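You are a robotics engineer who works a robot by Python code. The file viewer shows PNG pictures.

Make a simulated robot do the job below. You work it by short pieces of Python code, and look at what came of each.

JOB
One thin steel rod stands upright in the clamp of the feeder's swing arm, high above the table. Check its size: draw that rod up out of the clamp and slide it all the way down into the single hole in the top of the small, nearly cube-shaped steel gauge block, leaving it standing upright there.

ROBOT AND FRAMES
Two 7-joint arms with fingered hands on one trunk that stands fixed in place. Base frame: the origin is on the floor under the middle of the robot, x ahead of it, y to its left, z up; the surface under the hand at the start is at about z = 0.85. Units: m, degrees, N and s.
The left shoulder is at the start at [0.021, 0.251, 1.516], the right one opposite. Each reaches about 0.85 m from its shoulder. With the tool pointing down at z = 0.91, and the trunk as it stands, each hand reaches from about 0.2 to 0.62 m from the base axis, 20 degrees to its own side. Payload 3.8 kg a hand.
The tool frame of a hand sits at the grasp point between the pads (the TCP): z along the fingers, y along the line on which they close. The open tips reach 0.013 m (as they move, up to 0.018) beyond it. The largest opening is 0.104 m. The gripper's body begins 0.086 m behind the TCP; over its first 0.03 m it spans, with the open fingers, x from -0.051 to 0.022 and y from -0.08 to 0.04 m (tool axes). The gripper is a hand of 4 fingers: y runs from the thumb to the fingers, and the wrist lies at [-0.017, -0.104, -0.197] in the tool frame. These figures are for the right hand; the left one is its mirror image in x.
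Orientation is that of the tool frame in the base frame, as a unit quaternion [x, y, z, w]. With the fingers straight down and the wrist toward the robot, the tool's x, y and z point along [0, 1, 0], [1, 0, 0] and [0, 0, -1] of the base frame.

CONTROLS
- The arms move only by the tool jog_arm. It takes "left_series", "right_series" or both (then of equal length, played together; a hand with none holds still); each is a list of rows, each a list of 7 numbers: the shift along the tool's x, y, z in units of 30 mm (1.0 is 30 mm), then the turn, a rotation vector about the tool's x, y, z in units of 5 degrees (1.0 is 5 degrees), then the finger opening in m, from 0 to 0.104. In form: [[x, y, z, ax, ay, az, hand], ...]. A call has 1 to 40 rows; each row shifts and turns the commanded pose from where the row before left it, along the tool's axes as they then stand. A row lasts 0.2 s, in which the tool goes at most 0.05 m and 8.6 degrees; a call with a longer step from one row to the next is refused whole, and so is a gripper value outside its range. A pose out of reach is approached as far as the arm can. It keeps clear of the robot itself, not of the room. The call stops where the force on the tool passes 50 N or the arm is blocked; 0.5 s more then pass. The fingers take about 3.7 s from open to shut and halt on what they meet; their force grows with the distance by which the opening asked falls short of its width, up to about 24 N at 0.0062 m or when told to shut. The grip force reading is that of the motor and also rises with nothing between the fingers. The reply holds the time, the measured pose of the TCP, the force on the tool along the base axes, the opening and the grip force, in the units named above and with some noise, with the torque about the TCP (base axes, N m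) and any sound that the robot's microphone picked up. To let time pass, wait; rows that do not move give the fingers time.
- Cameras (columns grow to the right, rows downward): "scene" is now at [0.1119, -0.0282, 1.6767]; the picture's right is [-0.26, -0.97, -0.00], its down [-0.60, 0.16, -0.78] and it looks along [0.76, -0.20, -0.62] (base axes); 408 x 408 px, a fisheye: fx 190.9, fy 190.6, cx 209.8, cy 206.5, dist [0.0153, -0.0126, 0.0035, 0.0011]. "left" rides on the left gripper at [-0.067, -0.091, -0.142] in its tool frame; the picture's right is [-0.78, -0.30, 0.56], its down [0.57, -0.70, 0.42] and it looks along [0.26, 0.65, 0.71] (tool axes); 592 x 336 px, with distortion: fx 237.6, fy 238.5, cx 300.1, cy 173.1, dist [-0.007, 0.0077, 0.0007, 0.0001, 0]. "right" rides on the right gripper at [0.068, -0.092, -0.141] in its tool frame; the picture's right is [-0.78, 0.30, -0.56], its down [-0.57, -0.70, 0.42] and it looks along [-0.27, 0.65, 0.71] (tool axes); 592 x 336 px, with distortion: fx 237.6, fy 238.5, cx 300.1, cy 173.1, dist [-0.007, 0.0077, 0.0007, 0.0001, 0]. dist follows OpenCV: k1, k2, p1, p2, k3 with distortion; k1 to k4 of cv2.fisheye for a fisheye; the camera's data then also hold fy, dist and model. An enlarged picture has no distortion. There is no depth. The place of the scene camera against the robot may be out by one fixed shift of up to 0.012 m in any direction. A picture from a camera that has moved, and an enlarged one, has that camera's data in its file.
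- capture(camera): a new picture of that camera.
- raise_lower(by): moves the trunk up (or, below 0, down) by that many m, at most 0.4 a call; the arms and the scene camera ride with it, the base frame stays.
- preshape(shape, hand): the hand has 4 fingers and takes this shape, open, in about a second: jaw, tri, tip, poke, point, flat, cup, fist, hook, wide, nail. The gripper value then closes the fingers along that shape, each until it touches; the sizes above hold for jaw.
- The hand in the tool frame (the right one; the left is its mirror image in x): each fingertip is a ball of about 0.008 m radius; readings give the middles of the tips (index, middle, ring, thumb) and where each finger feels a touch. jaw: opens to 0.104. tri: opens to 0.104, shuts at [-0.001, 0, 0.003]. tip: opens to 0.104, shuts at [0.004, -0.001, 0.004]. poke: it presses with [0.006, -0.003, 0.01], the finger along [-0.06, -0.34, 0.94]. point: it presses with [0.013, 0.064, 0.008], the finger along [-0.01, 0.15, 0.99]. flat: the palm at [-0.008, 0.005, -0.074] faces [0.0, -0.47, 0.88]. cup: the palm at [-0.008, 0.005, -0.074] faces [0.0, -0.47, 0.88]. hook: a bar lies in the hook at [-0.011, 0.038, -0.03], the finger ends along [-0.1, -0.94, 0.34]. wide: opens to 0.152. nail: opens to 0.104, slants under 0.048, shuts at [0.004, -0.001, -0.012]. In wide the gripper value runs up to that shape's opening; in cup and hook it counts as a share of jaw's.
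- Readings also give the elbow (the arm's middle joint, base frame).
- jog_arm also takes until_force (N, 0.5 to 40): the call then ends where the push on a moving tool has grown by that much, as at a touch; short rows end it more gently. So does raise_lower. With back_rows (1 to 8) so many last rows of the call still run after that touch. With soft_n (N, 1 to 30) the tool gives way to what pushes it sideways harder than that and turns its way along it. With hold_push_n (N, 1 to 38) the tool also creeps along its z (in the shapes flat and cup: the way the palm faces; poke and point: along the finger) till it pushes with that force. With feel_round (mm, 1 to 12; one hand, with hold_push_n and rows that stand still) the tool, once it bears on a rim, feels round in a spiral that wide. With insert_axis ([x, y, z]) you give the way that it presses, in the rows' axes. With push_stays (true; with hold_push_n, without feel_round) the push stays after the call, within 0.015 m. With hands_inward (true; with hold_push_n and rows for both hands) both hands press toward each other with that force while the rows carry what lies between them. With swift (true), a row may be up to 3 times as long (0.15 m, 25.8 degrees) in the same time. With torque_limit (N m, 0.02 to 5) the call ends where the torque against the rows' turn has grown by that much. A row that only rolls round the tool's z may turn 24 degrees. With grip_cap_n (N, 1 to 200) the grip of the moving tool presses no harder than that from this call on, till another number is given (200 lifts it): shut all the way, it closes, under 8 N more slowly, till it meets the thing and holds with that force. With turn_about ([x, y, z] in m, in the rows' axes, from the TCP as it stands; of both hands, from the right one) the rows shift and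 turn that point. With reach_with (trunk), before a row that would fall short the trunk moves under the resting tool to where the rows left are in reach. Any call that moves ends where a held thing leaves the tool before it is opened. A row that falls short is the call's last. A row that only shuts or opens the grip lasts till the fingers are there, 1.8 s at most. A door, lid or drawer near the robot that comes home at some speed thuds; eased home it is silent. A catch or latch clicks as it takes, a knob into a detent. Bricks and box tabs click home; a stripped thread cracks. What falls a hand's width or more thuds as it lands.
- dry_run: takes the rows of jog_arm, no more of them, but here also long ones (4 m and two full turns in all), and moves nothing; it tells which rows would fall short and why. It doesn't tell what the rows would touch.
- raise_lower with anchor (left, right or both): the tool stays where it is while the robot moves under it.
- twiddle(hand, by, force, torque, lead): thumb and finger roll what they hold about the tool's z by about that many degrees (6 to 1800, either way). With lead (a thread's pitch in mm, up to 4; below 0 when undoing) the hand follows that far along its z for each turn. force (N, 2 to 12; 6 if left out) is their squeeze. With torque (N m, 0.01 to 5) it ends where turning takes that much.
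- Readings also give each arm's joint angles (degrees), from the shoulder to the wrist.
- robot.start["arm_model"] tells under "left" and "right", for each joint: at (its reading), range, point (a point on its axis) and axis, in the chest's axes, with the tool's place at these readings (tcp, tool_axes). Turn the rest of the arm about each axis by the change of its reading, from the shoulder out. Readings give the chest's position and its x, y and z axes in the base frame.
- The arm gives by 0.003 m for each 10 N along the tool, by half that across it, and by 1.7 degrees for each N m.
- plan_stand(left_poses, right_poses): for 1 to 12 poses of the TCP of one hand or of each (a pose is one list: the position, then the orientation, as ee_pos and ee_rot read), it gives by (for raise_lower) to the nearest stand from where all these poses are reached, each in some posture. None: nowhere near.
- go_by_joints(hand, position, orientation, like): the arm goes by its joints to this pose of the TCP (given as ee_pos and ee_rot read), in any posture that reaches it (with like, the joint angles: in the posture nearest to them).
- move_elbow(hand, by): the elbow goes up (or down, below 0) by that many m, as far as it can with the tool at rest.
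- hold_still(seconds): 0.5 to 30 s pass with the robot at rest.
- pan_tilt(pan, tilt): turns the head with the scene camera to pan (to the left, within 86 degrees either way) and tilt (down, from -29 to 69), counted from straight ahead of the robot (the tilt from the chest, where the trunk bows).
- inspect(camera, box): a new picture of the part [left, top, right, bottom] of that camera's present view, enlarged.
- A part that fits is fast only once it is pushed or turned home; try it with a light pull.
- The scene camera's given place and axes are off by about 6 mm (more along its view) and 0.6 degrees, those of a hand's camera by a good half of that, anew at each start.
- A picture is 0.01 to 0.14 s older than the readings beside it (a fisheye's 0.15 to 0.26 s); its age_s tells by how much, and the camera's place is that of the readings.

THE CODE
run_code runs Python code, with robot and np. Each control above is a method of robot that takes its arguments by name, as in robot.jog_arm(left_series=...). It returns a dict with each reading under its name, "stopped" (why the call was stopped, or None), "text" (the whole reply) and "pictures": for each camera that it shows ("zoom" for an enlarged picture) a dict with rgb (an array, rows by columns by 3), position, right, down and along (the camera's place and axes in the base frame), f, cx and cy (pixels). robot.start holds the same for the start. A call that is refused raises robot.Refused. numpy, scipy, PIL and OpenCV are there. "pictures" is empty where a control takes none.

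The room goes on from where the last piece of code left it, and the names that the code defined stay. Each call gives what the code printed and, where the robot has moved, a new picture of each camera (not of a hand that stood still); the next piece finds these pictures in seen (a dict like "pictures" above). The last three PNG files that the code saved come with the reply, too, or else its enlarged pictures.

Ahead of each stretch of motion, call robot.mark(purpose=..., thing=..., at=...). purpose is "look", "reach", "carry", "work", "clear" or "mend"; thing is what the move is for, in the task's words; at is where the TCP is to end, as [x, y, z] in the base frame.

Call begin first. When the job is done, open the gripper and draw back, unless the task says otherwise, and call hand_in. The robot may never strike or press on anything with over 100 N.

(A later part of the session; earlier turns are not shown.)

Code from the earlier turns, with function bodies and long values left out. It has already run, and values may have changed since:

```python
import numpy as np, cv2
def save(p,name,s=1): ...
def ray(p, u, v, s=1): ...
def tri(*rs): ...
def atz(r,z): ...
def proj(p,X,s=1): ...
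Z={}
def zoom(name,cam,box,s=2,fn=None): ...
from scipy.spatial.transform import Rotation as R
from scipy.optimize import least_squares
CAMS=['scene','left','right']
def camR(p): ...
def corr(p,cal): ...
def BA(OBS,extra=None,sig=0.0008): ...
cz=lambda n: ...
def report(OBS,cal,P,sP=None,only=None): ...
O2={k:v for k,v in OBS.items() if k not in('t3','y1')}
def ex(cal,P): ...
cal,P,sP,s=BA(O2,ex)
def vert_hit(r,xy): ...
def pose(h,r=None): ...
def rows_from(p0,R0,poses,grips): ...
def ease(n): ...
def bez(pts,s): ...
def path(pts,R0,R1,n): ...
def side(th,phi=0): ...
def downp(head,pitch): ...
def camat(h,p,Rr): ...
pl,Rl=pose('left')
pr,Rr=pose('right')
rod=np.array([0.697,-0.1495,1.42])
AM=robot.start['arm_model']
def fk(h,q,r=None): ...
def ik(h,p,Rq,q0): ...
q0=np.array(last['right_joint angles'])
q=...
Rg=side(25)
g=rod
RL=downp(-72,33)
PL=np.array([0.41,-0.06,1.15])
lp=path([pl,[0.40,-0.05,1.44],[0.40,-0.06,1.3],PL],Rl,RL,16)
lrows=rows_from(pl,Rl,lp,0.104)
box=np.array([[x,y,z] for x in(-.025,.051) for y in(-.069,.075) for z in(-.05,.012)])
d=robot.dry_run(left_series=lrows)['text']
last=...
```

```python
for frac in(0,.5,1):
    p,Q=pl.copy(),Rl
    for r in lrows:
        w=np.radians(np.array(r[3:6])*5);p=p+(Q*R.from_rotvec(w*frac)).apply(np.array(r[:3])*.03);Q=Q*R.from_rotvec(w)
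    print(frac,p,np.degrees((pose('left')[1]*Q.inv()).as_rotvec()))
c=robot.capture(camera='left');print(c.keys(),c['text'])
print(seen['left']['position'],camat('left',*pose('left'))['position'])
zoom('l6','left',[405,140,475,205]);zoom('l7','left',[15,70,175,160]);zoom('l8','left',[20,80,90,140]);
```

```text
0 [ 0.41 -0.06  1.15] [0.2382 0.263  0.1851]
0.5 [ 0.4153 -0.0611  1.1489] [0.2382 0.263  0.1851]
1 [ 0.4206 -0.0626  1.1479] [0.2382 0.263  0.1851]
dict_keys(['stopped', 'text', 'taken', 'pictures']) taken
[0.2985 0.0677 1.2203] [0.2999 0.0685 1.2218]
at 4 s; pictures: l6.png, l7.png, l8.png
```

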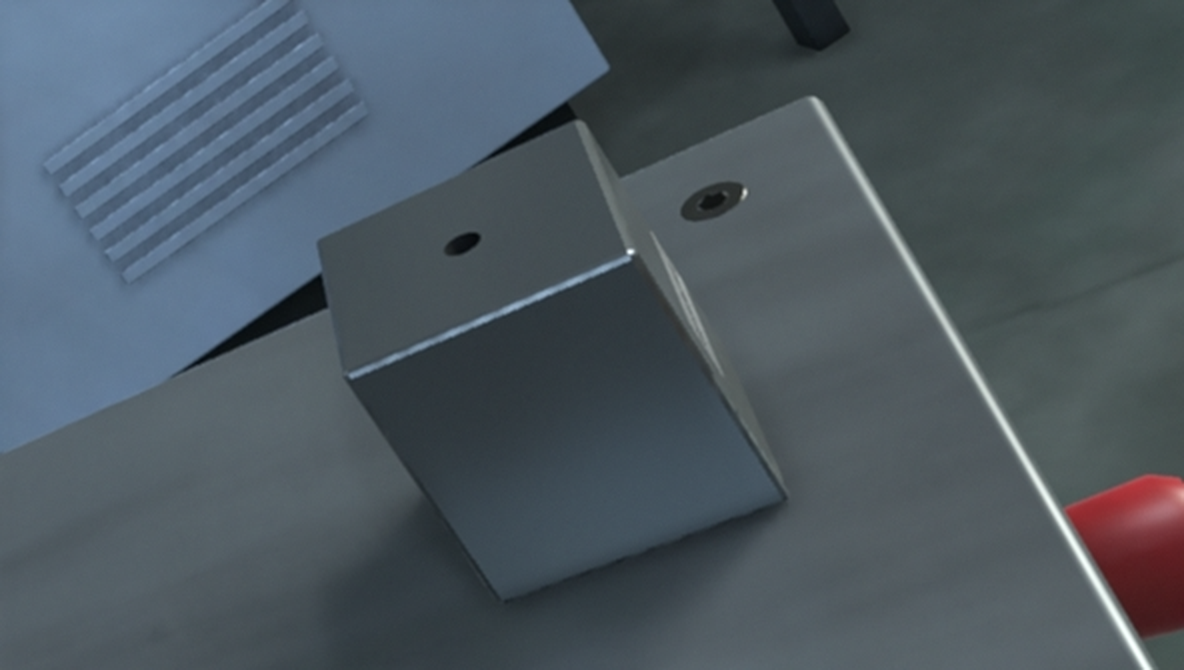

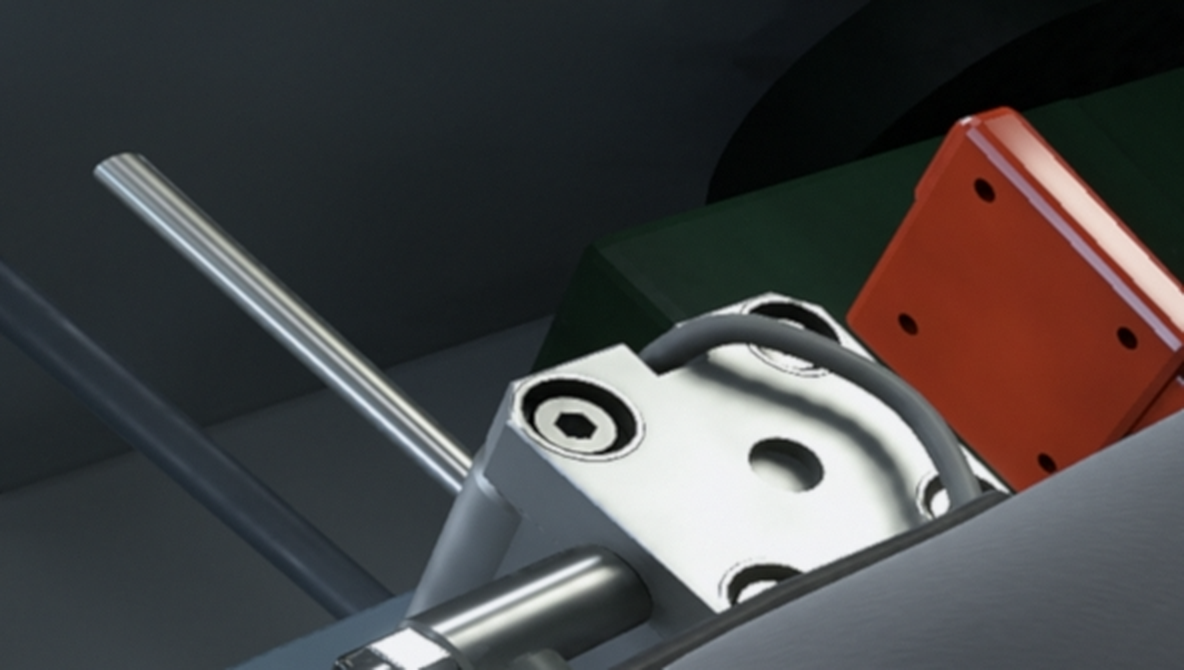

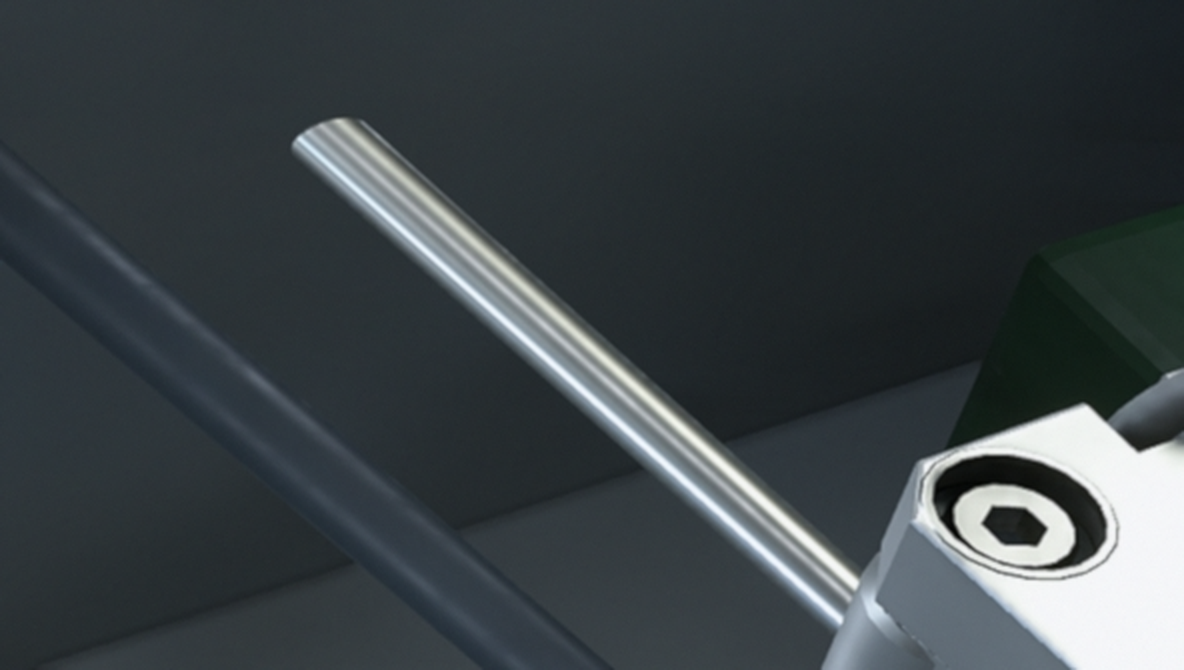

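```python
def vkey(p): return (p['cam'],)+tuple(np.round(p['position'],4))
def BA2(OBS,extra=None,sig=0.0008,vt=0.0012,vr=0.15):
    names=list(OBS);X0=[tri(*[ray(corr(Z[o[0]],cal),o[1],o[2],2) for o in OBS[n]])[0] for n in names]
    views=sorted({vkey(Z[o[0]]) for n in names for o in OBS[n]});nv=len(views)
    loc={n:[(Z[o[0]],camR(Z[o[0]]),np.linalg.solve(np.stack([Z[o[0]][k] for k in('right','down','along')],1),ray(Z[o[0]],o[1],o[2],2)[1]),vkey(Z[o[0]]),(o[3] if len(o)>3 else 1)) for o in OBS[n]] for n in names}
    def un(x):
        return {c:x[6*i:6*i+6] for i,c in enumerate(CAMS)},{v:x[18+6*i:24+6*i] for i,v in enumerate(views)},{n:x[18+6*nv+3*i:21+6*nv+3*i] for i,n in enumerate(names)}
    def f(x):
        cl,V,P=un(x);r=[]
        T={v:cl[v[0]]+V[v] for v in views};Rc={v:R.from_rotvec(T[v][3:]).as_matrix() for v in views}
        for n in names:
            for p,M,d,k,w in loc[n]:
                v=Rc[k].T@(M.T@(P[n]-p['position'])-T[k][:3]);v/=np.linalg.norm(v)
                r+=list((v-d/np.linalg.norm(d))/sig/w)
        r+=list(cl['scene'][:3]/np.array([.008,.008,.011]))+list(cl['scene'][3:]/np.radians(.6))
        for c in('left','right'): r+=list(cl[c][:3]/np.array([.0035,.0035,.005]))+list(cl[c][3:]/np.radians(.35))
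        for v in views: r+=list(V[v][:3]/vt)+list(V[v][3:]/np.radians(vr))
        if extra: r+=list(extra(cl,P))
        return np.array(r)
    s=least_squares(f,np.r_[np.zeros(18+6*nv),np.ravel(X0)],x_scale=0.01)
    cl,V,P=un(s.x);C=np.linalg.inv(s.jac.T@s.jac);sc,_,sP=un(np.sqrt(np.diag(C)))
    print('cost',s.cost)
    for c in CAMS: print(c,(cl[c][:3]*1000).round(1),np.degrees(cl[c][3:]).round(2),'+-',(sc[c][:3]*1000).round(1))
    for v in views: print(v[0],np.array(v[1:]),(V[v][:3]*1000).round(1),np.degrees(V[v][3:]).round(2))
    return cl,V,P,sP
def cp(p):
    k=vkey(p);c=cal[p['cam']].copy()
    near=[v for v in V if v[0]==k[0] and np.linalg.norm(np.array(v[1:])-k[1:])<0.006]
    if near: c=c+V[min(near,key=lambda v:np.linalg.norm(np.array(v[1:])-k[1:]))]
    return corr(p,{p['cam']:c})
cz=lambda n:cp(Z[n])
def rep(names):
    for n in names: print(n,P[n],(sP[n]*1000).round(1),[(o[0],np.round((proj(cz(o[0]),P[n],2)[0]-o[1:3]),1).tolist()) for o in O2[n]])
for n,o in {'hole':('l6',462,243),'b1':('l6',347,377,2),'b2':('l6',318,243,2),'b3':('l6',580,121,2),'b4':('l6',632,254,2),'bb4':('l6',787,497,2),'t1':('l6',714,201),'top':('l8',328,133,2),'o1':('l7',984,189),'o2':('l7',1127,337),'o3':('l7',907,323),'o4':('l7',1047,463)}.items(): O2[n]=O2[n]+[o]
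cal,V,P,sP=BA2(O2,ex);rep(['top','hole','b1','b2','b3','b4','bb4','t1','o1','o2','silver','sc1'])
print('entry',tri(ray(cz('zs'),327,506,2),ray(cz('zl'),546,410,2),ray(cz('zr'),582,270,2)))
print('foot',vert_hit(ray(cz('zr'),493,548,2),P['top'][:2]))
```

```text
cost 4212.076153476617
scene [17.2 14.4 -7.1] [ 0.82 -1.47  1.09] +- [2.7 3.2 3.5]
left [5.2 6.1 0.8] [ 0.22 -1.41  0.96] +- [2.3 1.8 2.1]
right [-5.7 -4.8 16.8] [ 0.91 -0.39  1.59] +- [2.3 2.4 2.9]
left [0.2985 0.0677 1.2203] [3.6 1.7 1.8] [ 0.19 -0.11 -0.16]
left [ 0.3986 -0.1125  1.6016] [-3.  -1.  -1.7] [-0.15 -0.15  0.34]
right [ 0.2746 -0.3101  1.658 ] [-0.7 -0.6  1. ] [ 0.17 -0.07  0.29]
scene [ 0.1119 -0.0282  1.6767] [ 0.4  0.3 -0.1] [ 0.05 -0.09  0.07]
top [ 0.6956 -0.1467  1.456 ] [2.6 2.  2.7] [('zs', [-2.7, 2.1]), ('zl', [-1.6, -0.3]), ('l8', [51.6, -6.3])]
hole [ 0.3778 -0.4134  0.9425] [2.3 3.3 3.1] [('zb', [-3.9, 4.8]), ('zsb', [2.8, -0.2]), ('l6', [-3.4, 1.8])]
b1 [ 0.406  -0.3864  0.9413] [2.3 3.2 3.2] [('zb', [-2.8, 4.6]), ('zsb', [1.3, 0.1]), ('l6', [-11.7, 5.2])]
b2 [ 0.4062 -0.4415  0.9413] [2.4 3.4 3.3] [('zb', [-2.1, 1.4]), ('zsb', [2.3, -1.2]), ('l6', [-3.8, 3.7])]
b3 [ 0.3509 -0.4412  0.9402] [2.4 3.4 3.2] [('zb', [-2.5, 0.8]), ('zsb', [2.6, -2.8]), ('l6', [0.6, 3.6])]
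b4 [ 0.3509 -0.3865  0.9404] [2.3 3.2 3.2] [('zb', [-1.7, 3.4]), ('zsb', [-0.6, -1.5]), ('l6', [-4.6, 2.8])]
bb4 [ 0.3514 -0.3834  0.8793] [2.4 3.3 3.5] [('zb', [-2.3, 1.5]), ('zsb', [2.6, -3.9]), ('l6', [3.4, 6.9])]
t1 [ 0.3424 -0.4949  0.8787] [2.6 3.9 3.5] [('zb', [-0.1, -1.3]), ('zsb', [3.3, -10.2]), ('l6', [7.3, 3.7])]
o1 [ 0.6588 -0.2319  1.3848] [2.3 2.  2.6] [('zs', [23.0, 0.5]), ('zl', [35.2, -4.8]), ('l7', [-87.3, 29.3])]
o2 [ 0.6641 -0.2517  1.3445] [2.3 2.1 2.6] [('zs', [23.0, 38.9]), ('zl', [5.8, -8.3]), ('l7', [-33.8, 6.2])]
silver [ 0.6599 -0.1573  1.3473] [2.3 2.1 2.7] [('zs', [-0.1, -3.1]), ('zl', [-0.2, 0.6]), ('zr', [0.2, 1.3])]
sc1 [ 0.6888 -0.113   1.3477] [2.5 2.1 2.8] [('zs', [-0.7, -2.5]), ('zl', [0.4, 1.1]), ('zr', [1.3, 0.0])]
entry (array([ 0.6925, -0.1417,  1.3418]), [0.0007, 0.0002, 0.0009])
foot [ 0.6925 -0.1392  1.2208]
at 4 s; pictures: none, as the robot has not moved
```

```python
for n,o in {'o2':('l7',984,189),'o4':('l7',1127,337),'o1':('l7',907,323),'o3':('l7',1047,463)}.items(): O2[n][-1]=o
cal,V,P,sP=BA2(O2,ex);rep(['top','hole','b1','b2','b3','b4','bb4','t1','o1','o2','o3','o4','silver','sc1'])
print('entry',tri(ray(cz('zs'),327,506,2),ray(cz('zl'),546,410,2),ray(cz('zr'),582,270,2)))
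print('foot',vert_hit(ray(cz('zr'),493,548,2),P['top'][:2]))
```

```text
cost 19.86453399414428
scene [  6.8   9.5 -15.9] [ 0.06  0.19 -0.26] +- [2.8 3.1 3.5]
left [-0.9  1.5  1.1] [-0.21  0.4   0.35] +- [2.3 1.8 2.1]
right [ 4.6 -3.4  8.3] [0.05 0.26 0.29] +- [2.4 2.4 2.9]
left [0.2985 0.0677 1.2203] [-0.  -0.4 -0.2] [0.01 0.   0.07]
left [ 0.3986 -0.1125  1.6016] [-0.1  0.5  0.2] [-0.05  0.07 -0.01]
right [ 0.2746 -0.3101  1.658 ] [ 0.5 -0.4  0.5] [0.01 0.05 0.05]
scene [ 0.1119 -0.0282  1.6767] [ 0.2  0.2 -0.2] [ 0.    0.01 -0.02]
top [ 0.6984 -0.1507  1.4517] [2.5 2.  2.7] [('zs', [0.2, 0.5]), ('zl', [-0.3, -0.0]), ('l8', [4.9, -0.7])]
hole [ 0.3711 -0.4502  0.9192] [2.4 3.5 3.2] [('zb', [0.0, -0.5]), ('zsb', [0.3, -0.4]), ('l6', [0.4, -0.0])]
b1 [ 0.4003 -0.4215  0.9177] [2.4 3.4 3.4] [('zb', [0.4, 0.1]), ('zsb', [-0.7, 0.1]), ('l6', [0.1, -0.6])]
b2 [ 0.4006 -0.4801  0.9177] [2.5 3.6 3.4] [('zb', [0.5, -0.3]), ('zsb', [-0.6, 0.3]), ('l6', [0.8, -0.9])]
b3 [ 0.342  -0.4798  0.9176] [2.6 3.6 3.4] [('zb', [-0.7, -0.5]), ('zsb', [1.6, -0.1]), ('l6', [-0.2, 1.2])]
b4 [ 0.342  -0.4216  0.9176] [2.5 3.3 3.3] [('zb', [0.4, -0.4]), ('zsb', [-0.2, 0.0]), ('l6', [1.1, -0.6])]
bb4 [ 0.3418 -0.4213  0.8493] [2.5 3.5 3.6] [('zb', [1.0, -0.8]), ('zsb', [-0.1, 0.2]), ('l6', [2.8, 0.3])]
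t1 [ 0.3316 -0.5401  0.8491] [2.8 4.1 3.6] [('zb', [-1.3, 3.3]), ('zsb', [-1.2, -1.2]), ('l6', [-1.4, 0.4])]
o1 [ 0.6868 -0.242   1.3689] [2.4 2.1 2.6] [('zs', [-0.6, 0.9]), ('zl', [-0.2, -0.3]), ('l7', [0.6, -0.3])]
o2 [ 0.6366 -0.2422  1.3702] [2.2 2.  2.5] [('zs', [-0.1, 0.8]), ('zl', [-0.0, -0.2]), ('l7', [-0.1, -0.1])]
o3 [ 0.6876 -0.2422  1.3267] [2.3 2.1 2.6] [('zs', [-0.6, 0.3]), ('zl', [0.3, -0.2]), ('l7', [-0.3, 0.1])]
o4 [ 0.6369 -0.2421  1.3293] [2.1 2.1 2.5] [('zs', [0.2, 0.8]), ('zl', [0.2, -0.2]), ('l7', [-0.7, 0.1])]
silver [ 0.6687 -0.1665  1.3361] [2.4 2.1 2.7] [('zs', [0.8, -1.2]), ('zl', [-0.3, 0.3]), ('zr', [0.0, 0.6])]
sc1 [ 0.6974 -0.1207  1.3353] [2.5 2.1 2.8] [('zs', [-0.4, -1.5]), ('zl', [0.3, 0.7]), ('zr', [0.9, -0.1])]
entry (array([ 0.7018, -0.1506,  1.3298]), [0.0006, 0.0005, 0.001])
foot [ 0.6992 -0.1526  1.2046]
at 4 s; pictures: none, as the robot has not moved
```

```python
pr,Rr=pose('right');Rg=side(18)
rod=np.array([0.700,-0.1507,1.424]);pre=rod-Rg.apply([0,0,0.043])
ps=path([pr,[0.44,-0.28,1.50],[0.54,-0.203,1.43],pre],Rr,Rg,23)
rr=rows_from(pr,Rr,ps,list(np.clip(np.linspace(.1,.02,23),.044,1)))
print(np.linalg.norm(np.array(rr)[:,:3],axis=1).max()*.03,np.linalg.norm(np.array(rr)[:,3:6],axis=1).max()*5)
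hand=np.array([[x,y,z] for x in(-.051,.025) for y,z in[(.069,.012),(.075,-.03),(.042,-.09),(.02,-.129),(-.08,-.11),(-.069,.012)]])
def dbox(w,lo,hi): return np.linalg.norm(np.maximum(0,np.maximum(np.array(lo)-w,w-np.array(hi))),axis=-1).min()
for a,b in ps[8::2]:
    w=a+b.apply(hand);print(a,round(dbox(w,[.625,-.27,1.2],[.705,-.242,1.386]),3),round(dbox(w,[.52,-.18,1.2],[.71,-.04,1.34]),3))
d=robot.dry_run(right_series=rr+rows_from(pre,Rg,[(rod,Rg),(rod+[0,0,.08],Rg),(rod+[0,0,.16],Rg)],.044))['text'];print(d)
if d.startswith('every'):
    robot.mark(purpose='reach',thing='thin steel rod in the clamp',at=[float(a) for a in rod-Rg.apply([0,0,.003])])
    last=robot.jog_arm(right_series=rr);print(last['text']);print(pre,np.degrees((pose('right')[1]*Rg.inv()).as_rotvec()))
```

```text
0.02636279109278324 7.524641344869535
[ 0.4483 -0.2877  1.4869] 0.159 0.19
[ 0.4857 -0.2563  1.4706] 0.122 0.14
[ 0.5263 -0.2276  1.4543] 0.073 0.072
[ 0.567  -0.2035  1.4406] 0.027 0.036
[ 0.6039 -0.1854  1.4312] 0.003 0.03
[ 0.6334 -0.1731  1.4263] 0.0 0.03
[ 0.6525 -0.1662  1.4244] 0.0 0.032
[ 0.6591 -0.164   1.424 ] 0.0 0.033
every row is in reach
right fingertips at the last pose, as now bent (base frame): [[0.719, -0.204, 1.598], [0.721, -0.205, 1.575], [0.717, -0.205, 1.551], [0.681, -0.092, 1.586]]
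time_s: 10.0
left_ee_pos: [0.4094, -0.0545, 1.1512]
left_ee_rot: [0.947, 0.149, 0.044, 0.28]
left_contact_force: [-0.2, -0.8, 0.0]
left_moment: [0.04, 0.0, 0.01]
left_gripper_width: 0.1039
left_grasp_force: 0.0
left_shape: jaw
left_fingertips: [[-0.0125, 0.0592, 0.0027], [0.0107, 0.0606, 0.0032], [0.0346, 0.06, -0.0007], [-0.0002, -0.06, 0.0013]]
left_joint angles: [58.6, 32.4, -97.1, 100.6, 15.7, -3.9, 43.1]
left_elbow: [0.2632, 0.3988, 1.3607]
right_ee_pos: [0.6572, -0.1631, 1.4257]
right_ee_rot: [0.697, 0.114, 0.699, -0.111]
right_contact_force: [-0.5, 1.0, 0.1]
right_moment: [-0.02, -0.02, -0.02]
right_gripper_width: 0.0436
right_grasp_force: 0.1
right_shape: jaw
right_fingertips: [[0.0084, 0.0288, 0.0037], [-0.0107, 0.0299, 0.0042], [-0.032, 0.0299, 0.0002], [-0.0001, -0.0317, 0.0031]]
right_joint angles: [39.0, 14.4, -39.1, 99.8, -39.4, -69.2, 148.4]
right_elbow: [0.2372, -0.3118, 1.2831]
right joints allow a turn about the tool's z of: [130.0, -240.0]
trunk travel left (down, up): [-0.666, 0.09]
chest position: [0.0042, -0.0001, 1.5168]
chest axes: [[1.0, 0.0, -0.0046], [0.0, 1.0, -0.0001], [0.0046, 0.0001, 1.0]]
head pan, tilt: [-14.9, 38.4]
[ 0.6591 -0.164   1.424 ] [-0.2148 -0.1981  0.3118]
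at 10 s; pictures: scene, right
```

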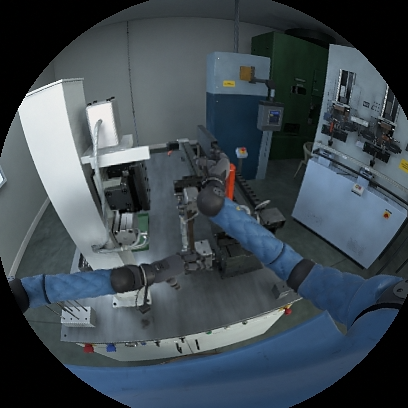

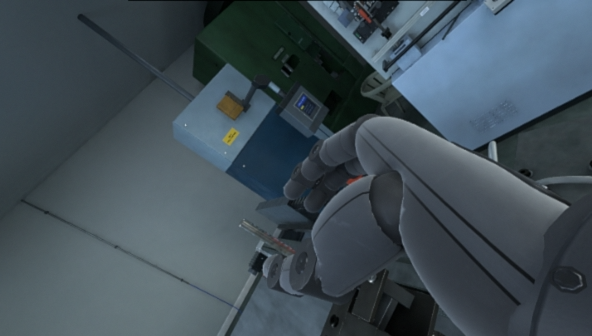

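```python
zoom('r9','right',[220,160,350,300]);zoom('s9','scene',[180,138,245,203]);zoom('l9','left',[10,40,190,160]);
for n in('r9','s9','l9'): print(n,Z[n]['position'],proj(cz(n),[P['top'],[.7,-.1507,1.40]],2))
p,Q=pose('right');tips=p+Q.apply(last['right_fingertips'])
for n in('r9','s9','l9'):
    im=cv2.resize(Z[n]['rgb'],None,fx=2,fy=2,interpolation=cv2.INTER_CUBIC);c=cz(n)
    im=(255*(im/255.)**.7).astype(np.uint8)
    for t in tips:
        v=t-c['position'];v/=np.linalg.norm(v);a=np.cross(v,[0,0,1]);a/=np.linalg.norm(a);b=np.cross(v,a)
        for u in proj(c,[t+.008*(np.cos(k)*a+np.sin(k)*b) for k in np.linspace(0,6.28,25)]+[t],2): cv2.circle(im,tuple(int(round(x)) for x in u),1,(0,255,0),-1)
    save(im,n+'.png')
```

```text
r9 [ 0.4951 -0.1217  1.493 ] [[379.4779 310.0829]
 [615.9256 456.0135]]
s9 [ 0.1123 -0.0256  1.6773] [[236.7485 111.9779]
 [241.1625 285.3164]]
l9 [0.2991 0.0713 1.2197] [[221.3347 298.6528]
 [402.0319 463.7468]]
at 10 s; pictures: r9.png, s9.png, l9.png
```

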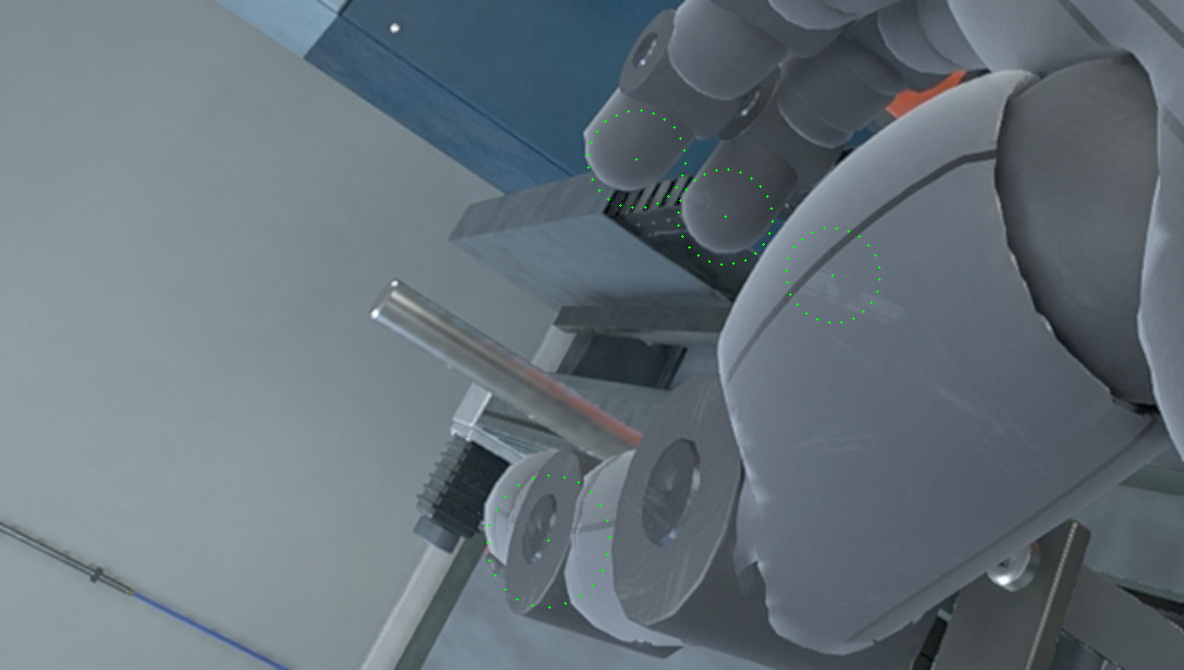

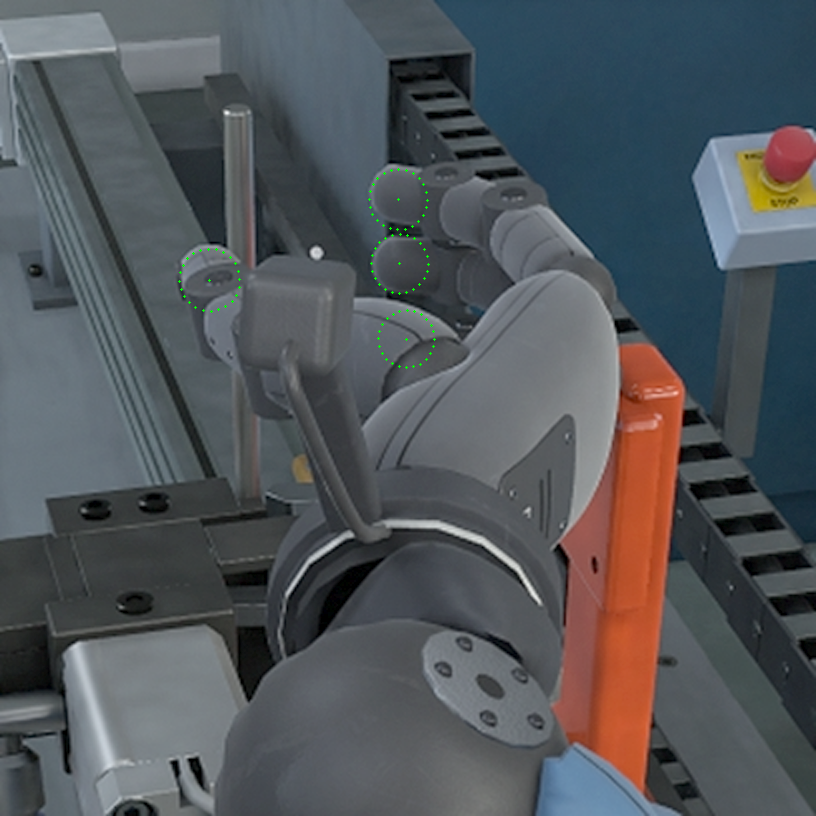

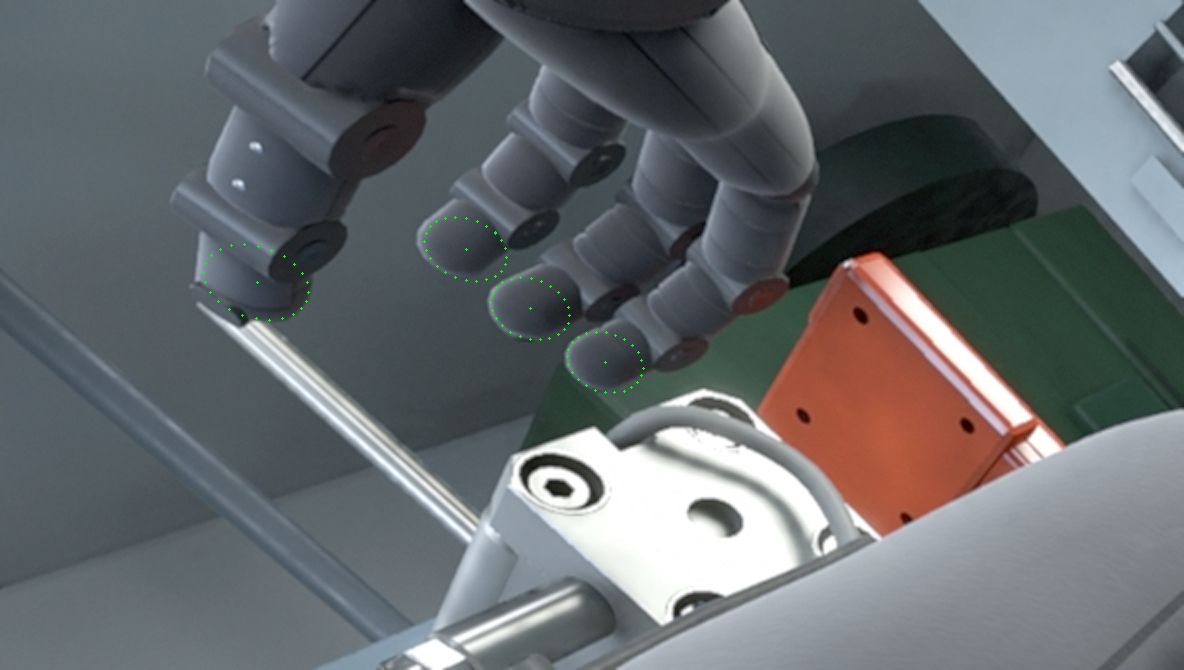

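```python
for n,o in [('top',('r9',386,300,2)),('top',('s9',237,109)),('sc1',('s9',153,500)),('sc2',('s9',95,507)),('sc3',('s9',135,600)),('o4',('s9',595,564)),('o2',('l9',861,315)),('o1',('l9',803,415)),('o4',('l9',967,425))]: O2[n]=O2[n]+[o]
O2['idx']=[('r9',628,148,6),('s9',399,196,2),('l9',457,242,3)]
O2['mid']=[('r9',726,210,6),('s9',400,263,2),('l9',529,305,3)]
tips9=tips.copy()
def ex2(cl,P): return ex(cl,P)+list(((P['idx']+P['mid'])/2-tips9[:2].mean(0))/.0015)
cal,V,P,sP=BA2(O2,ex2);rep(['top','hole','idx','mid','o2','sc1'])
print(tips9)
ent=tri(ray(cz('zs'),327,506,2),ray(cz('zl'),546,410,2),ray(cz('zr'),582,270,2));print('entry',ent)
def plane(n,a,b):
    o,d1=ray(cz(n),*a,2);_,d2=ray(cz(n),*b,2);m=np.cross(d1,d2);return o,m/np.linalg.norm(m)
def line_at(pls,z):
    A=np.array([m[:2] for o,m in pls]);b=np.array([m@o-m[2]*z for o,m in pls]);x=np.linalg.lstsq(A,b,rcond=None)[0];return np.r_[x,z],((A@x-b)*1000).round(2)
pls=[plane('zs',(314.5,100),(327,500)),plane('l8',(328,133),(850,605)),plane('r9',(386,300),(600,433)),plane('zr',(667,0),(586,255)),plane('zl',(367,103),(543,404)),plane('s9',(237.5,120),(247,490))]
for z in(1.45,1.424,1.39,1.335): 
    X,e=line_at(pls,z);print(X,e,Q.inv().apply(X-p))
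print(Q.inv().apply(P['idx']-p),Q.inv().apply(P['mid']-p))
```

```text
cost 22.45951482444367
scene [  6.    9.5 -15.3] [ 0.04  0.3  -0.23] +- [2.5 2.5 2.7]
left [-0.6  1.5  1.3] [-0.18  0.48  0.34] +- [1.5 1.5 1.5]
right [ 4.6 -2.7  7.7] [-0.    0.29  0.31] +- [1.4 1.5 2.1]
left [0.2985 0.0677 1.2203] [-0.  -0.2 -0.1] [-0.   -0.01  0.05]
left [0.2991 0.0713 1.2197] [ 0.1 -0.1 -0. ] [ 0.01  0.02 -0.  ]
left [ 0.3986 -0.1125  1.6016] [-0.2  0.5  0.2] [-0.04  0.08  0.01]
right [ 0.2746 -0.3101  1.658 ] [ 0.7 -0.4  0.9] [0.01 0.07 0.06]
right [ 0.4951 -0.1217  1.493 ] [-0.1  0.1 -0.4] [-0.01 -0.01  0.  ]
scene [ 0.1119 -0.0282  1.6767] [ 0.2  0.2 -0.7] [-0.    0.02 -0.04]
scene [ 0.1123 -0.0256  1.6773] [-0.1 -0.   0.5] [0.   0.   0.02]
top [ 0.6989 -0.1514  1.4512] [1.7 1.1 1.2] [('zs', [0.4, -0.1]), ('zl', [-0.3, -0.4]), ('l8', [4.3, -0.2]), ('r9', [-0.7, 0.3]), ('s9', [0.3, 2.3])]
hole [ 0.3704 -0.4515  0.9181] [1.8 2.7 2.6] [('zb', [0.0, -0.6]), ('zsb', [0.4, -0.3]), ('l6', [0.4, -0.0])]
idx [ 0.6697 -0.1894  1.4353] [1.7 1.2 1.2] [('r9', [3.7, -0.4]), ('s9', [-1.9, -2.0]), ('l9', [-0.2, 0.1])]
mid [ 0.6704 -0.1906  1.4147] [1.6 1.2 1.2] [('r9', [1.3, -1.4]), ('s9', [-0.4, 0.3]), ('l9', [-1.9, 0.7])]
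o2 [ 0.6368 -0.243   1.3697] [1.2 1.1 1.2] [('zs', [0.1, 0.7]), ('zl', [-0.1, -0.2]), ('l7', [-0.1, -0.0]), ('l9', [-0.1, -0.0])]
sc1 [ 0.6982 -0.1214  1.3341] [1.8 1.2 1.7] [('zs', [-0.8, -1.0]), ('zl', [0.2, 0.8]), ('zr', [1.0, 0.2]), ('s9', [0.4, -1.0])]
[[ 0.6697 -0.1892  1.4342]
 [ 0.6706 -0.1902  1.4151]
 [ 0.6669 -0.1915  1.3938]
 [ 0.6502 -0.132   1.4255]]
entry (array([ 0.7023, -0.1514,  1.3289]), [0.0006, 0.0005, 0.001])
[ 0.6995 -0.1515  1.45  ] [-0.02 -0.12  0.12 -0.09  0.03  0.05] [0.0242 0.0024 0.0439]
[ 0.7    -0.1515  1.424 ] [ 0.   -0.07  0.07 -0.05  0.03  0.01] [-0.0018  0.0024  0.0443]
[ 0.7006 -0.1515  1.39  ] [ 0.03 -0.02  0.01 -0.01  0.02 -0.04] [-0.0358  0.0024  0.0448]
[ 0.7017 -0.1515  1.335 ] [ 0.07  0.08 -0.09  0.05  0.02 -0.12] [-0.0908  0.0025  0.0457]
[0.0094 0.0289 0.0037] [-0.0111  0.0302  0.0039]
at 10 s; pictures: none, as the robot has not moved
```

```python
p,Q=pose('right');tgt=p+Q.apply([0,0.0032,0.0417])
rr=rows_from(p,Q,path([p,p+Q.apply([0,0.0032,0.02]),tgt],Q,Q,6),[.044,.04,.036,.032,.028,.026])
last=robot.jog_arm(right_series=rr)
def st(r=None):
    r=r or last
    print('\n'.join(l for l in r['text'].split('\n') if not l.startswith(('left_','trunk','chest','head'))),'\nstopped:',r['stopped'])
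st();print(tgt)
def over(names,extra=None):
    p,Q=pose('right');tips=p+Q.apply(last['right_fingertips'])
    for n in names:
        im=cv2.resize(Z[n]['rgb'],None,fx=2,fy=2,interpolation=cv2.INTER_CUBIC);c=cz(n)
        im=(255*(im/255.)**.7).astype(np.uint8)
        for u in proj(c,tips,2): cv2.circle(im,tuple(int(round(x)) for x in u),2,(0,255,0),-1)
        if extra is not None:
            for u in proj(c,extra,2): cv2.circle(im,tuple(int(round(x)) for x in u),1,(255,0,255),-1)
        save(im,n+'.png')
zoom('r10','right',[220,160,350,300]);zoom('s10','scene',[180,138,235,193]);zoom('l10','left',[10,50,160,160]);
p,Q=pose('right');print(Q.inv().apply(line_at(pls,1.424)[0]-p))
over(['r10','s10','l10'],[line_at(pls,z)[0] for z in np.arange(1.34,1.455,.01)])
```

```text
time_s: 11.7
right_ee_pos: [0.6994, -0.1545, 1.4266]
right_ee_rot: [0.697, 0.114, 0.699, -0.111]
right_contact_force: [0.7, -0.1, 0.2]
right_moment: [0.0, -0.02, -0.02]
right_gripper_width: 0.0267
right_grasp_force: 0.1
right_shape: jaw
right_fingertips: [[0.0078, 0.0163, 0.0027], [-0.0109, 0.0203, 0.0028], [-0.0307, 0.021, -0.0001], [-0.0005, -0.016, 0.0009]]
right_joint angles: [44.3, 11.0, -39.4, 88.2, -39.9, -64.6, 151.5]
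right_elbow: [0.2602, -0.2956, 1.3013]
right joints allow a turn about the tool's z of: [140.0, -240.0] 
stopped: None
[ 0.6978 -0.153   1.4258]
[-0.0026 -0.0027  0.0015]
at 12 s; pictures: scene, right, r10.png, s10.png, l10.png
```

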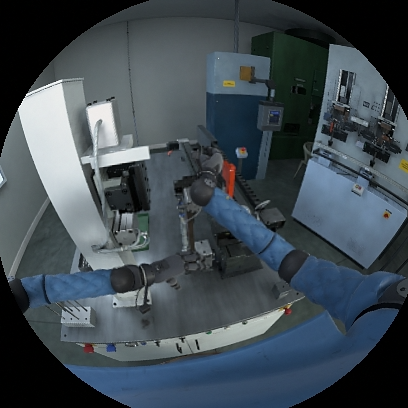

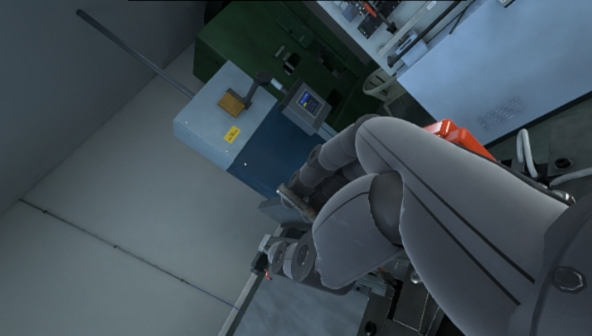

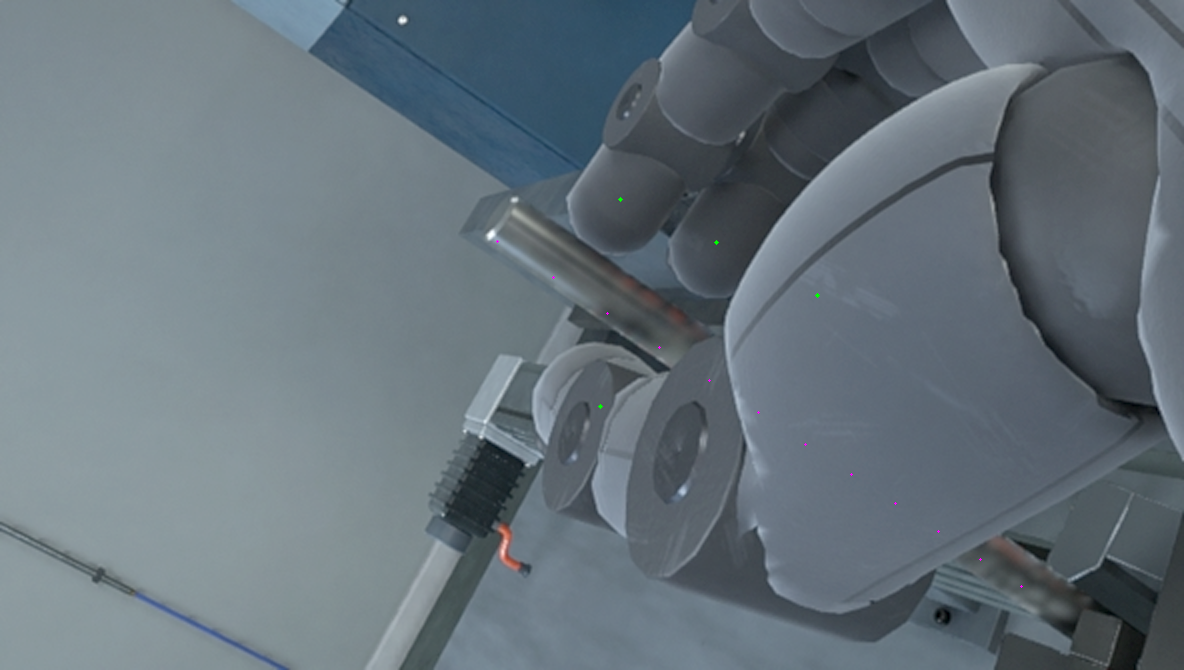

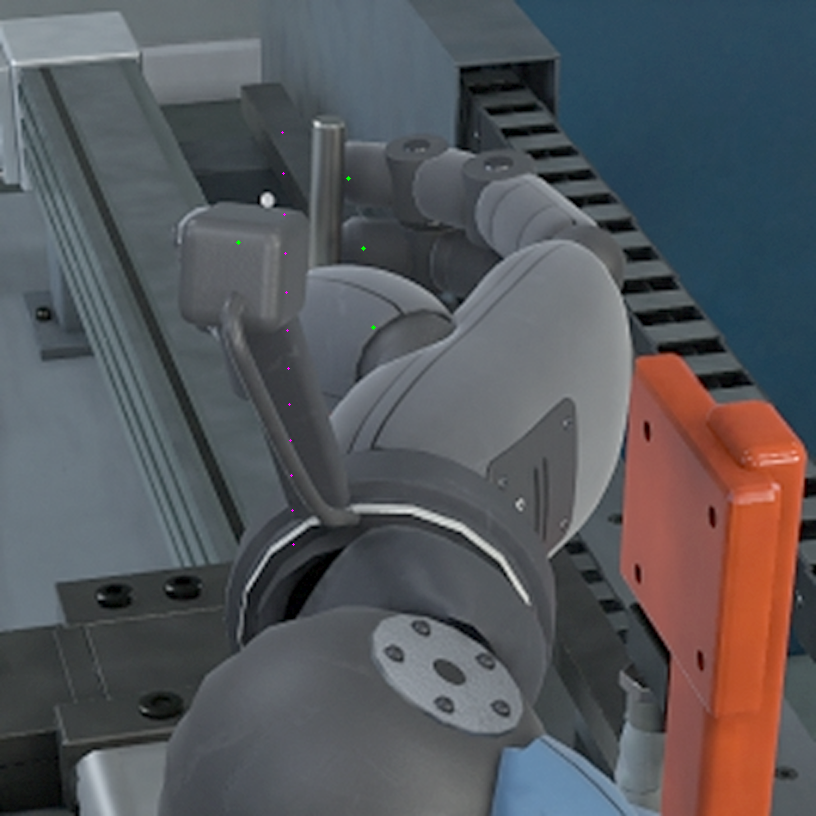

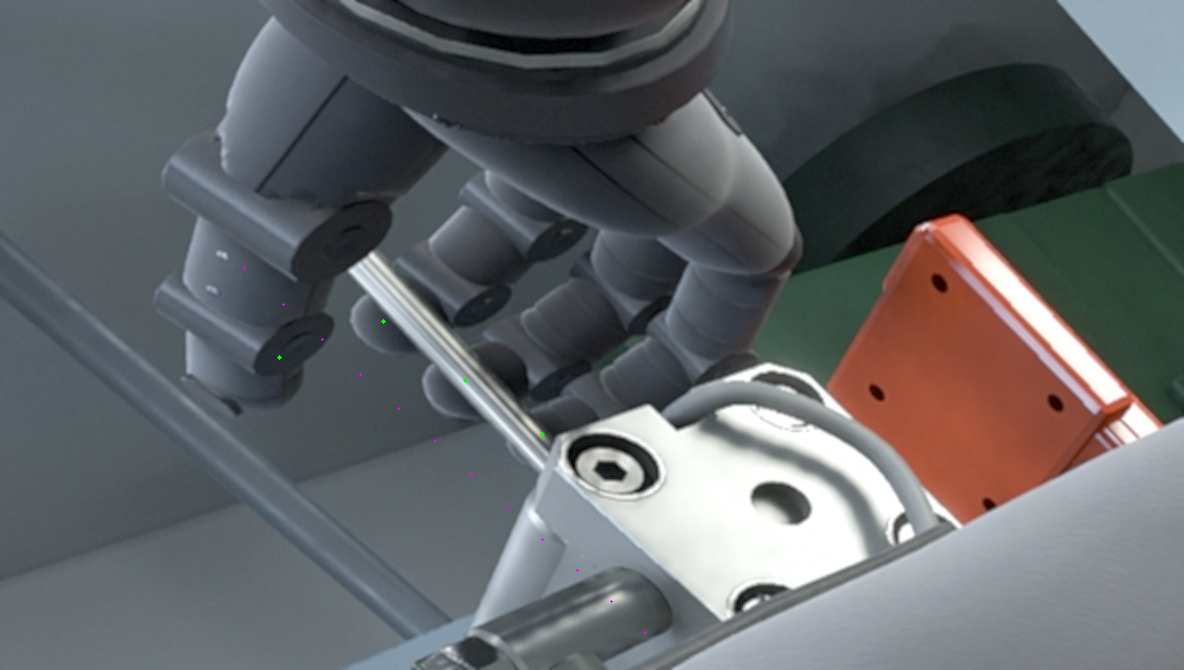

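```python
zoom('r11','right',[220,140,400,310]);zoom('s11','scene',[180,138,245,203]);zoom('l11','left',[10,50,160,160]);
for n in('r10','r11','s10','s11','l10','l11'):print(n,Z[n]['position'],Z[n]['age_s'])
over(['r11','s11','l11'],[line_at(pls,z)[0] for z in np.arange(1.34,1.455,.01)])
```

```text
r10 [ 0.537  -0.111   1.4931] 0.037
r11 [ 0.5369 -0.111   1.493 ] 0.029
s10 [ 0.1126 -0.0255  1.6775] 0.207
s11 [ 0.1126 -0.0255  1.6775] 0.207
l10 [0.2991 0.0713 1.2197] 0.036
l11 [0.2991 0.0713 1.2197] 0.036
at 12 s; pictures: r11.png, s11.png, l11.png
```

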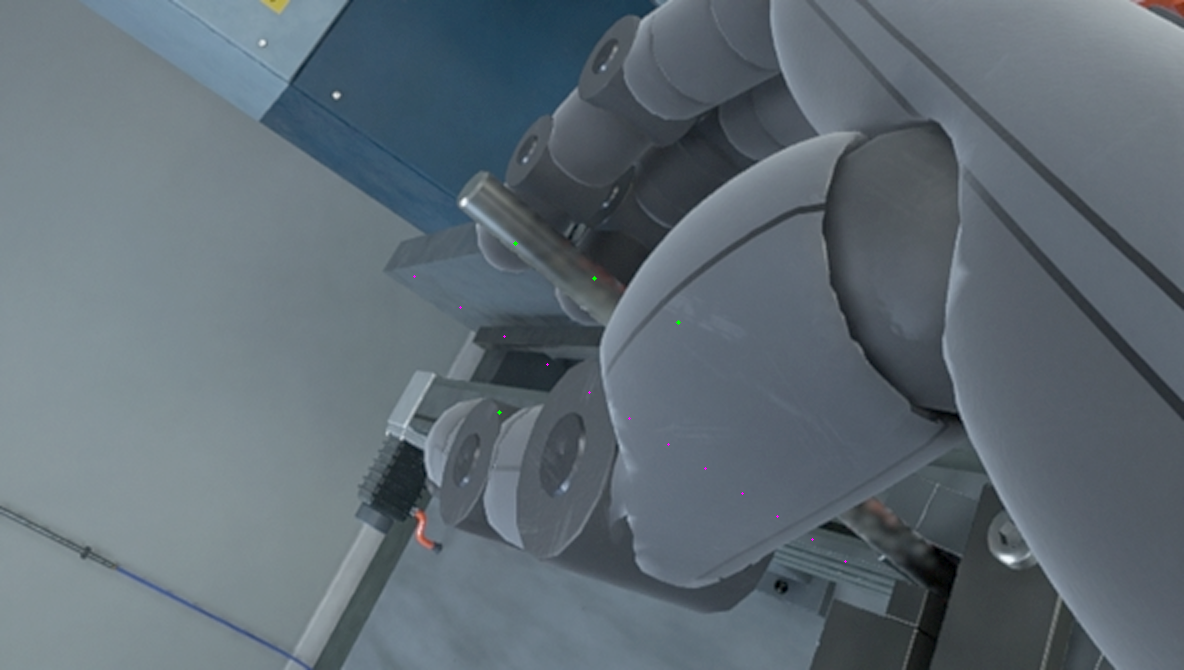

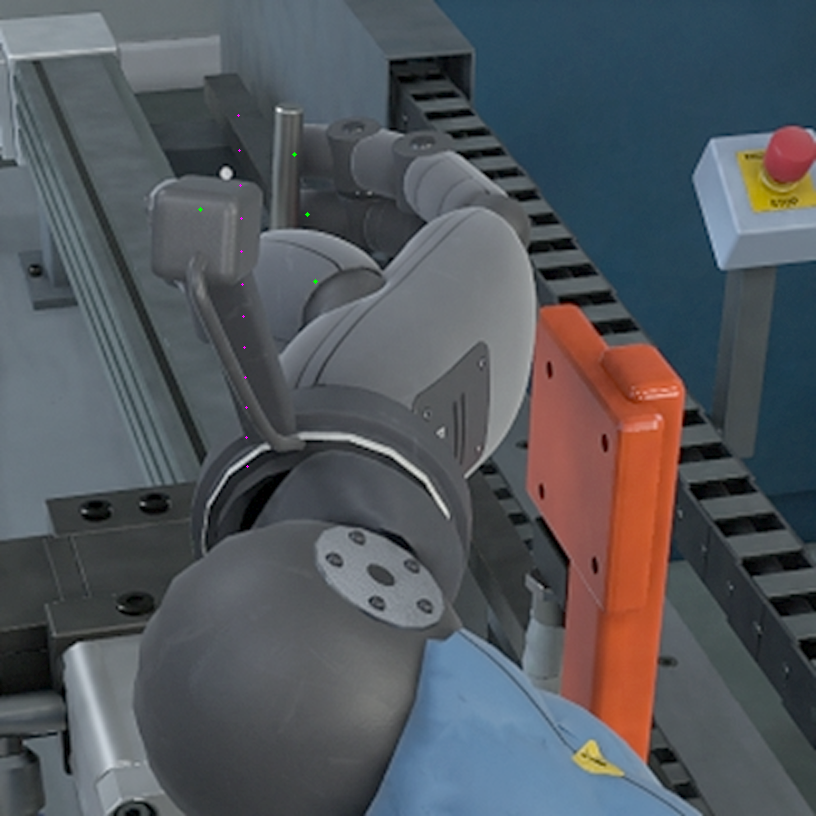

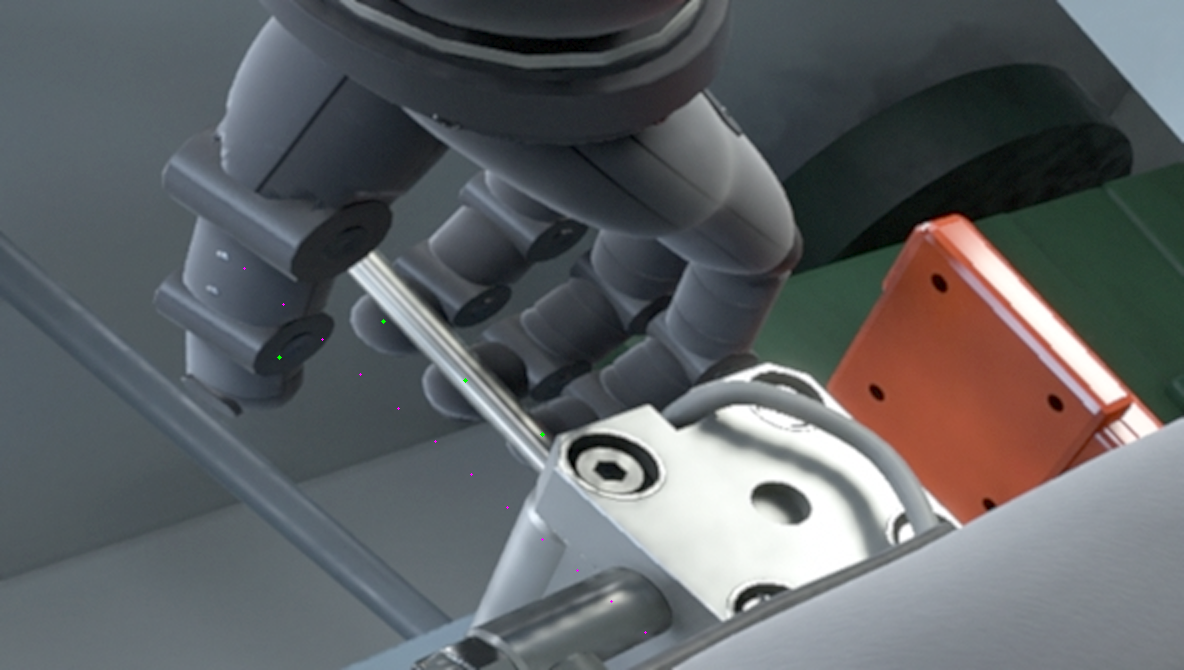

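```python
d=robot.dry_run(right_series=[[0,0,0,0,0,0,.026]]);print(d['text'],d.keys())
pls2=[plane('r11',(476,190),(610,303)),plane('s11',(288,112),(285,226)),plane('l11',(366,264),(545,452))]
p,Q=pose('right')
for z in(1.45,1.434,1.426,1.415,1.395,1.335,1.205): 
    X,e=line_at(pls2,z);print(X,e,Q.inv().apply(X-p))
print(tri(ray(cz('r11'),474,188,2),ray(cz('s11'),288,107,2)))
zoom('r12','right',[360,250,450,320]);zoom('r13','right',[265,165,335,235])
over(['r12','r13'],[line_at(pls2,z)[0] for z in np.arange(1.30,1.455,.005)])
```

```text
every row is in reach
right fingertips at the last pose, as now bent (base frame): [[0.709, -0.171, 1.435], [0.709, -0.171, 1.415], [0.705, -0.173, 1.395], [0.695, -0.131, 1.426]] dict_keys(['stopped', 'text', 'every row is in reach', 'right fingertips at the last pose, as now bent (base frame)', 'pictures'])
[ 0.6778 -0.1615  1.45  ] [ 1.64 -1.04 -0.61] [ 0.0234 -0.     -0.0226]
[ 0.6797 -0.161   1.434 ] [ 1.3  -0.82 -0.48] [ 0.0074  0.0001 -0.0207]
[ 0.6807 -0.1608  1.426 ] [ 1.13 -0.71 -0.42] [-0.0006  0.0001 -0.0198]
[ 0.682  -0.1605  1.415 ] [ 0.89 -0.56 -0.33] [-0.0116  0.0002 -0.0184]
[ 0.6843 -0.1599  1.395 ] [ 0.47 -0.3  -0.17] [-0.0316  0.0003 -0.0161]
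[ 0.6914 -0.1582  1.335 ] [-0.81  0.51  0.3 ] [-0.0916  0.0006 -0.0089]
[ 0.7068 -0.1545  1.205 ] [-3.57  2.26  1.33] [-0.2216  0.0013  0.0065]
(array([ 0.6889, -0.1653,  1.4533]), [0.0025, 0.0025])
at 12 s; pictures: scene, r12.png, r13.png
```

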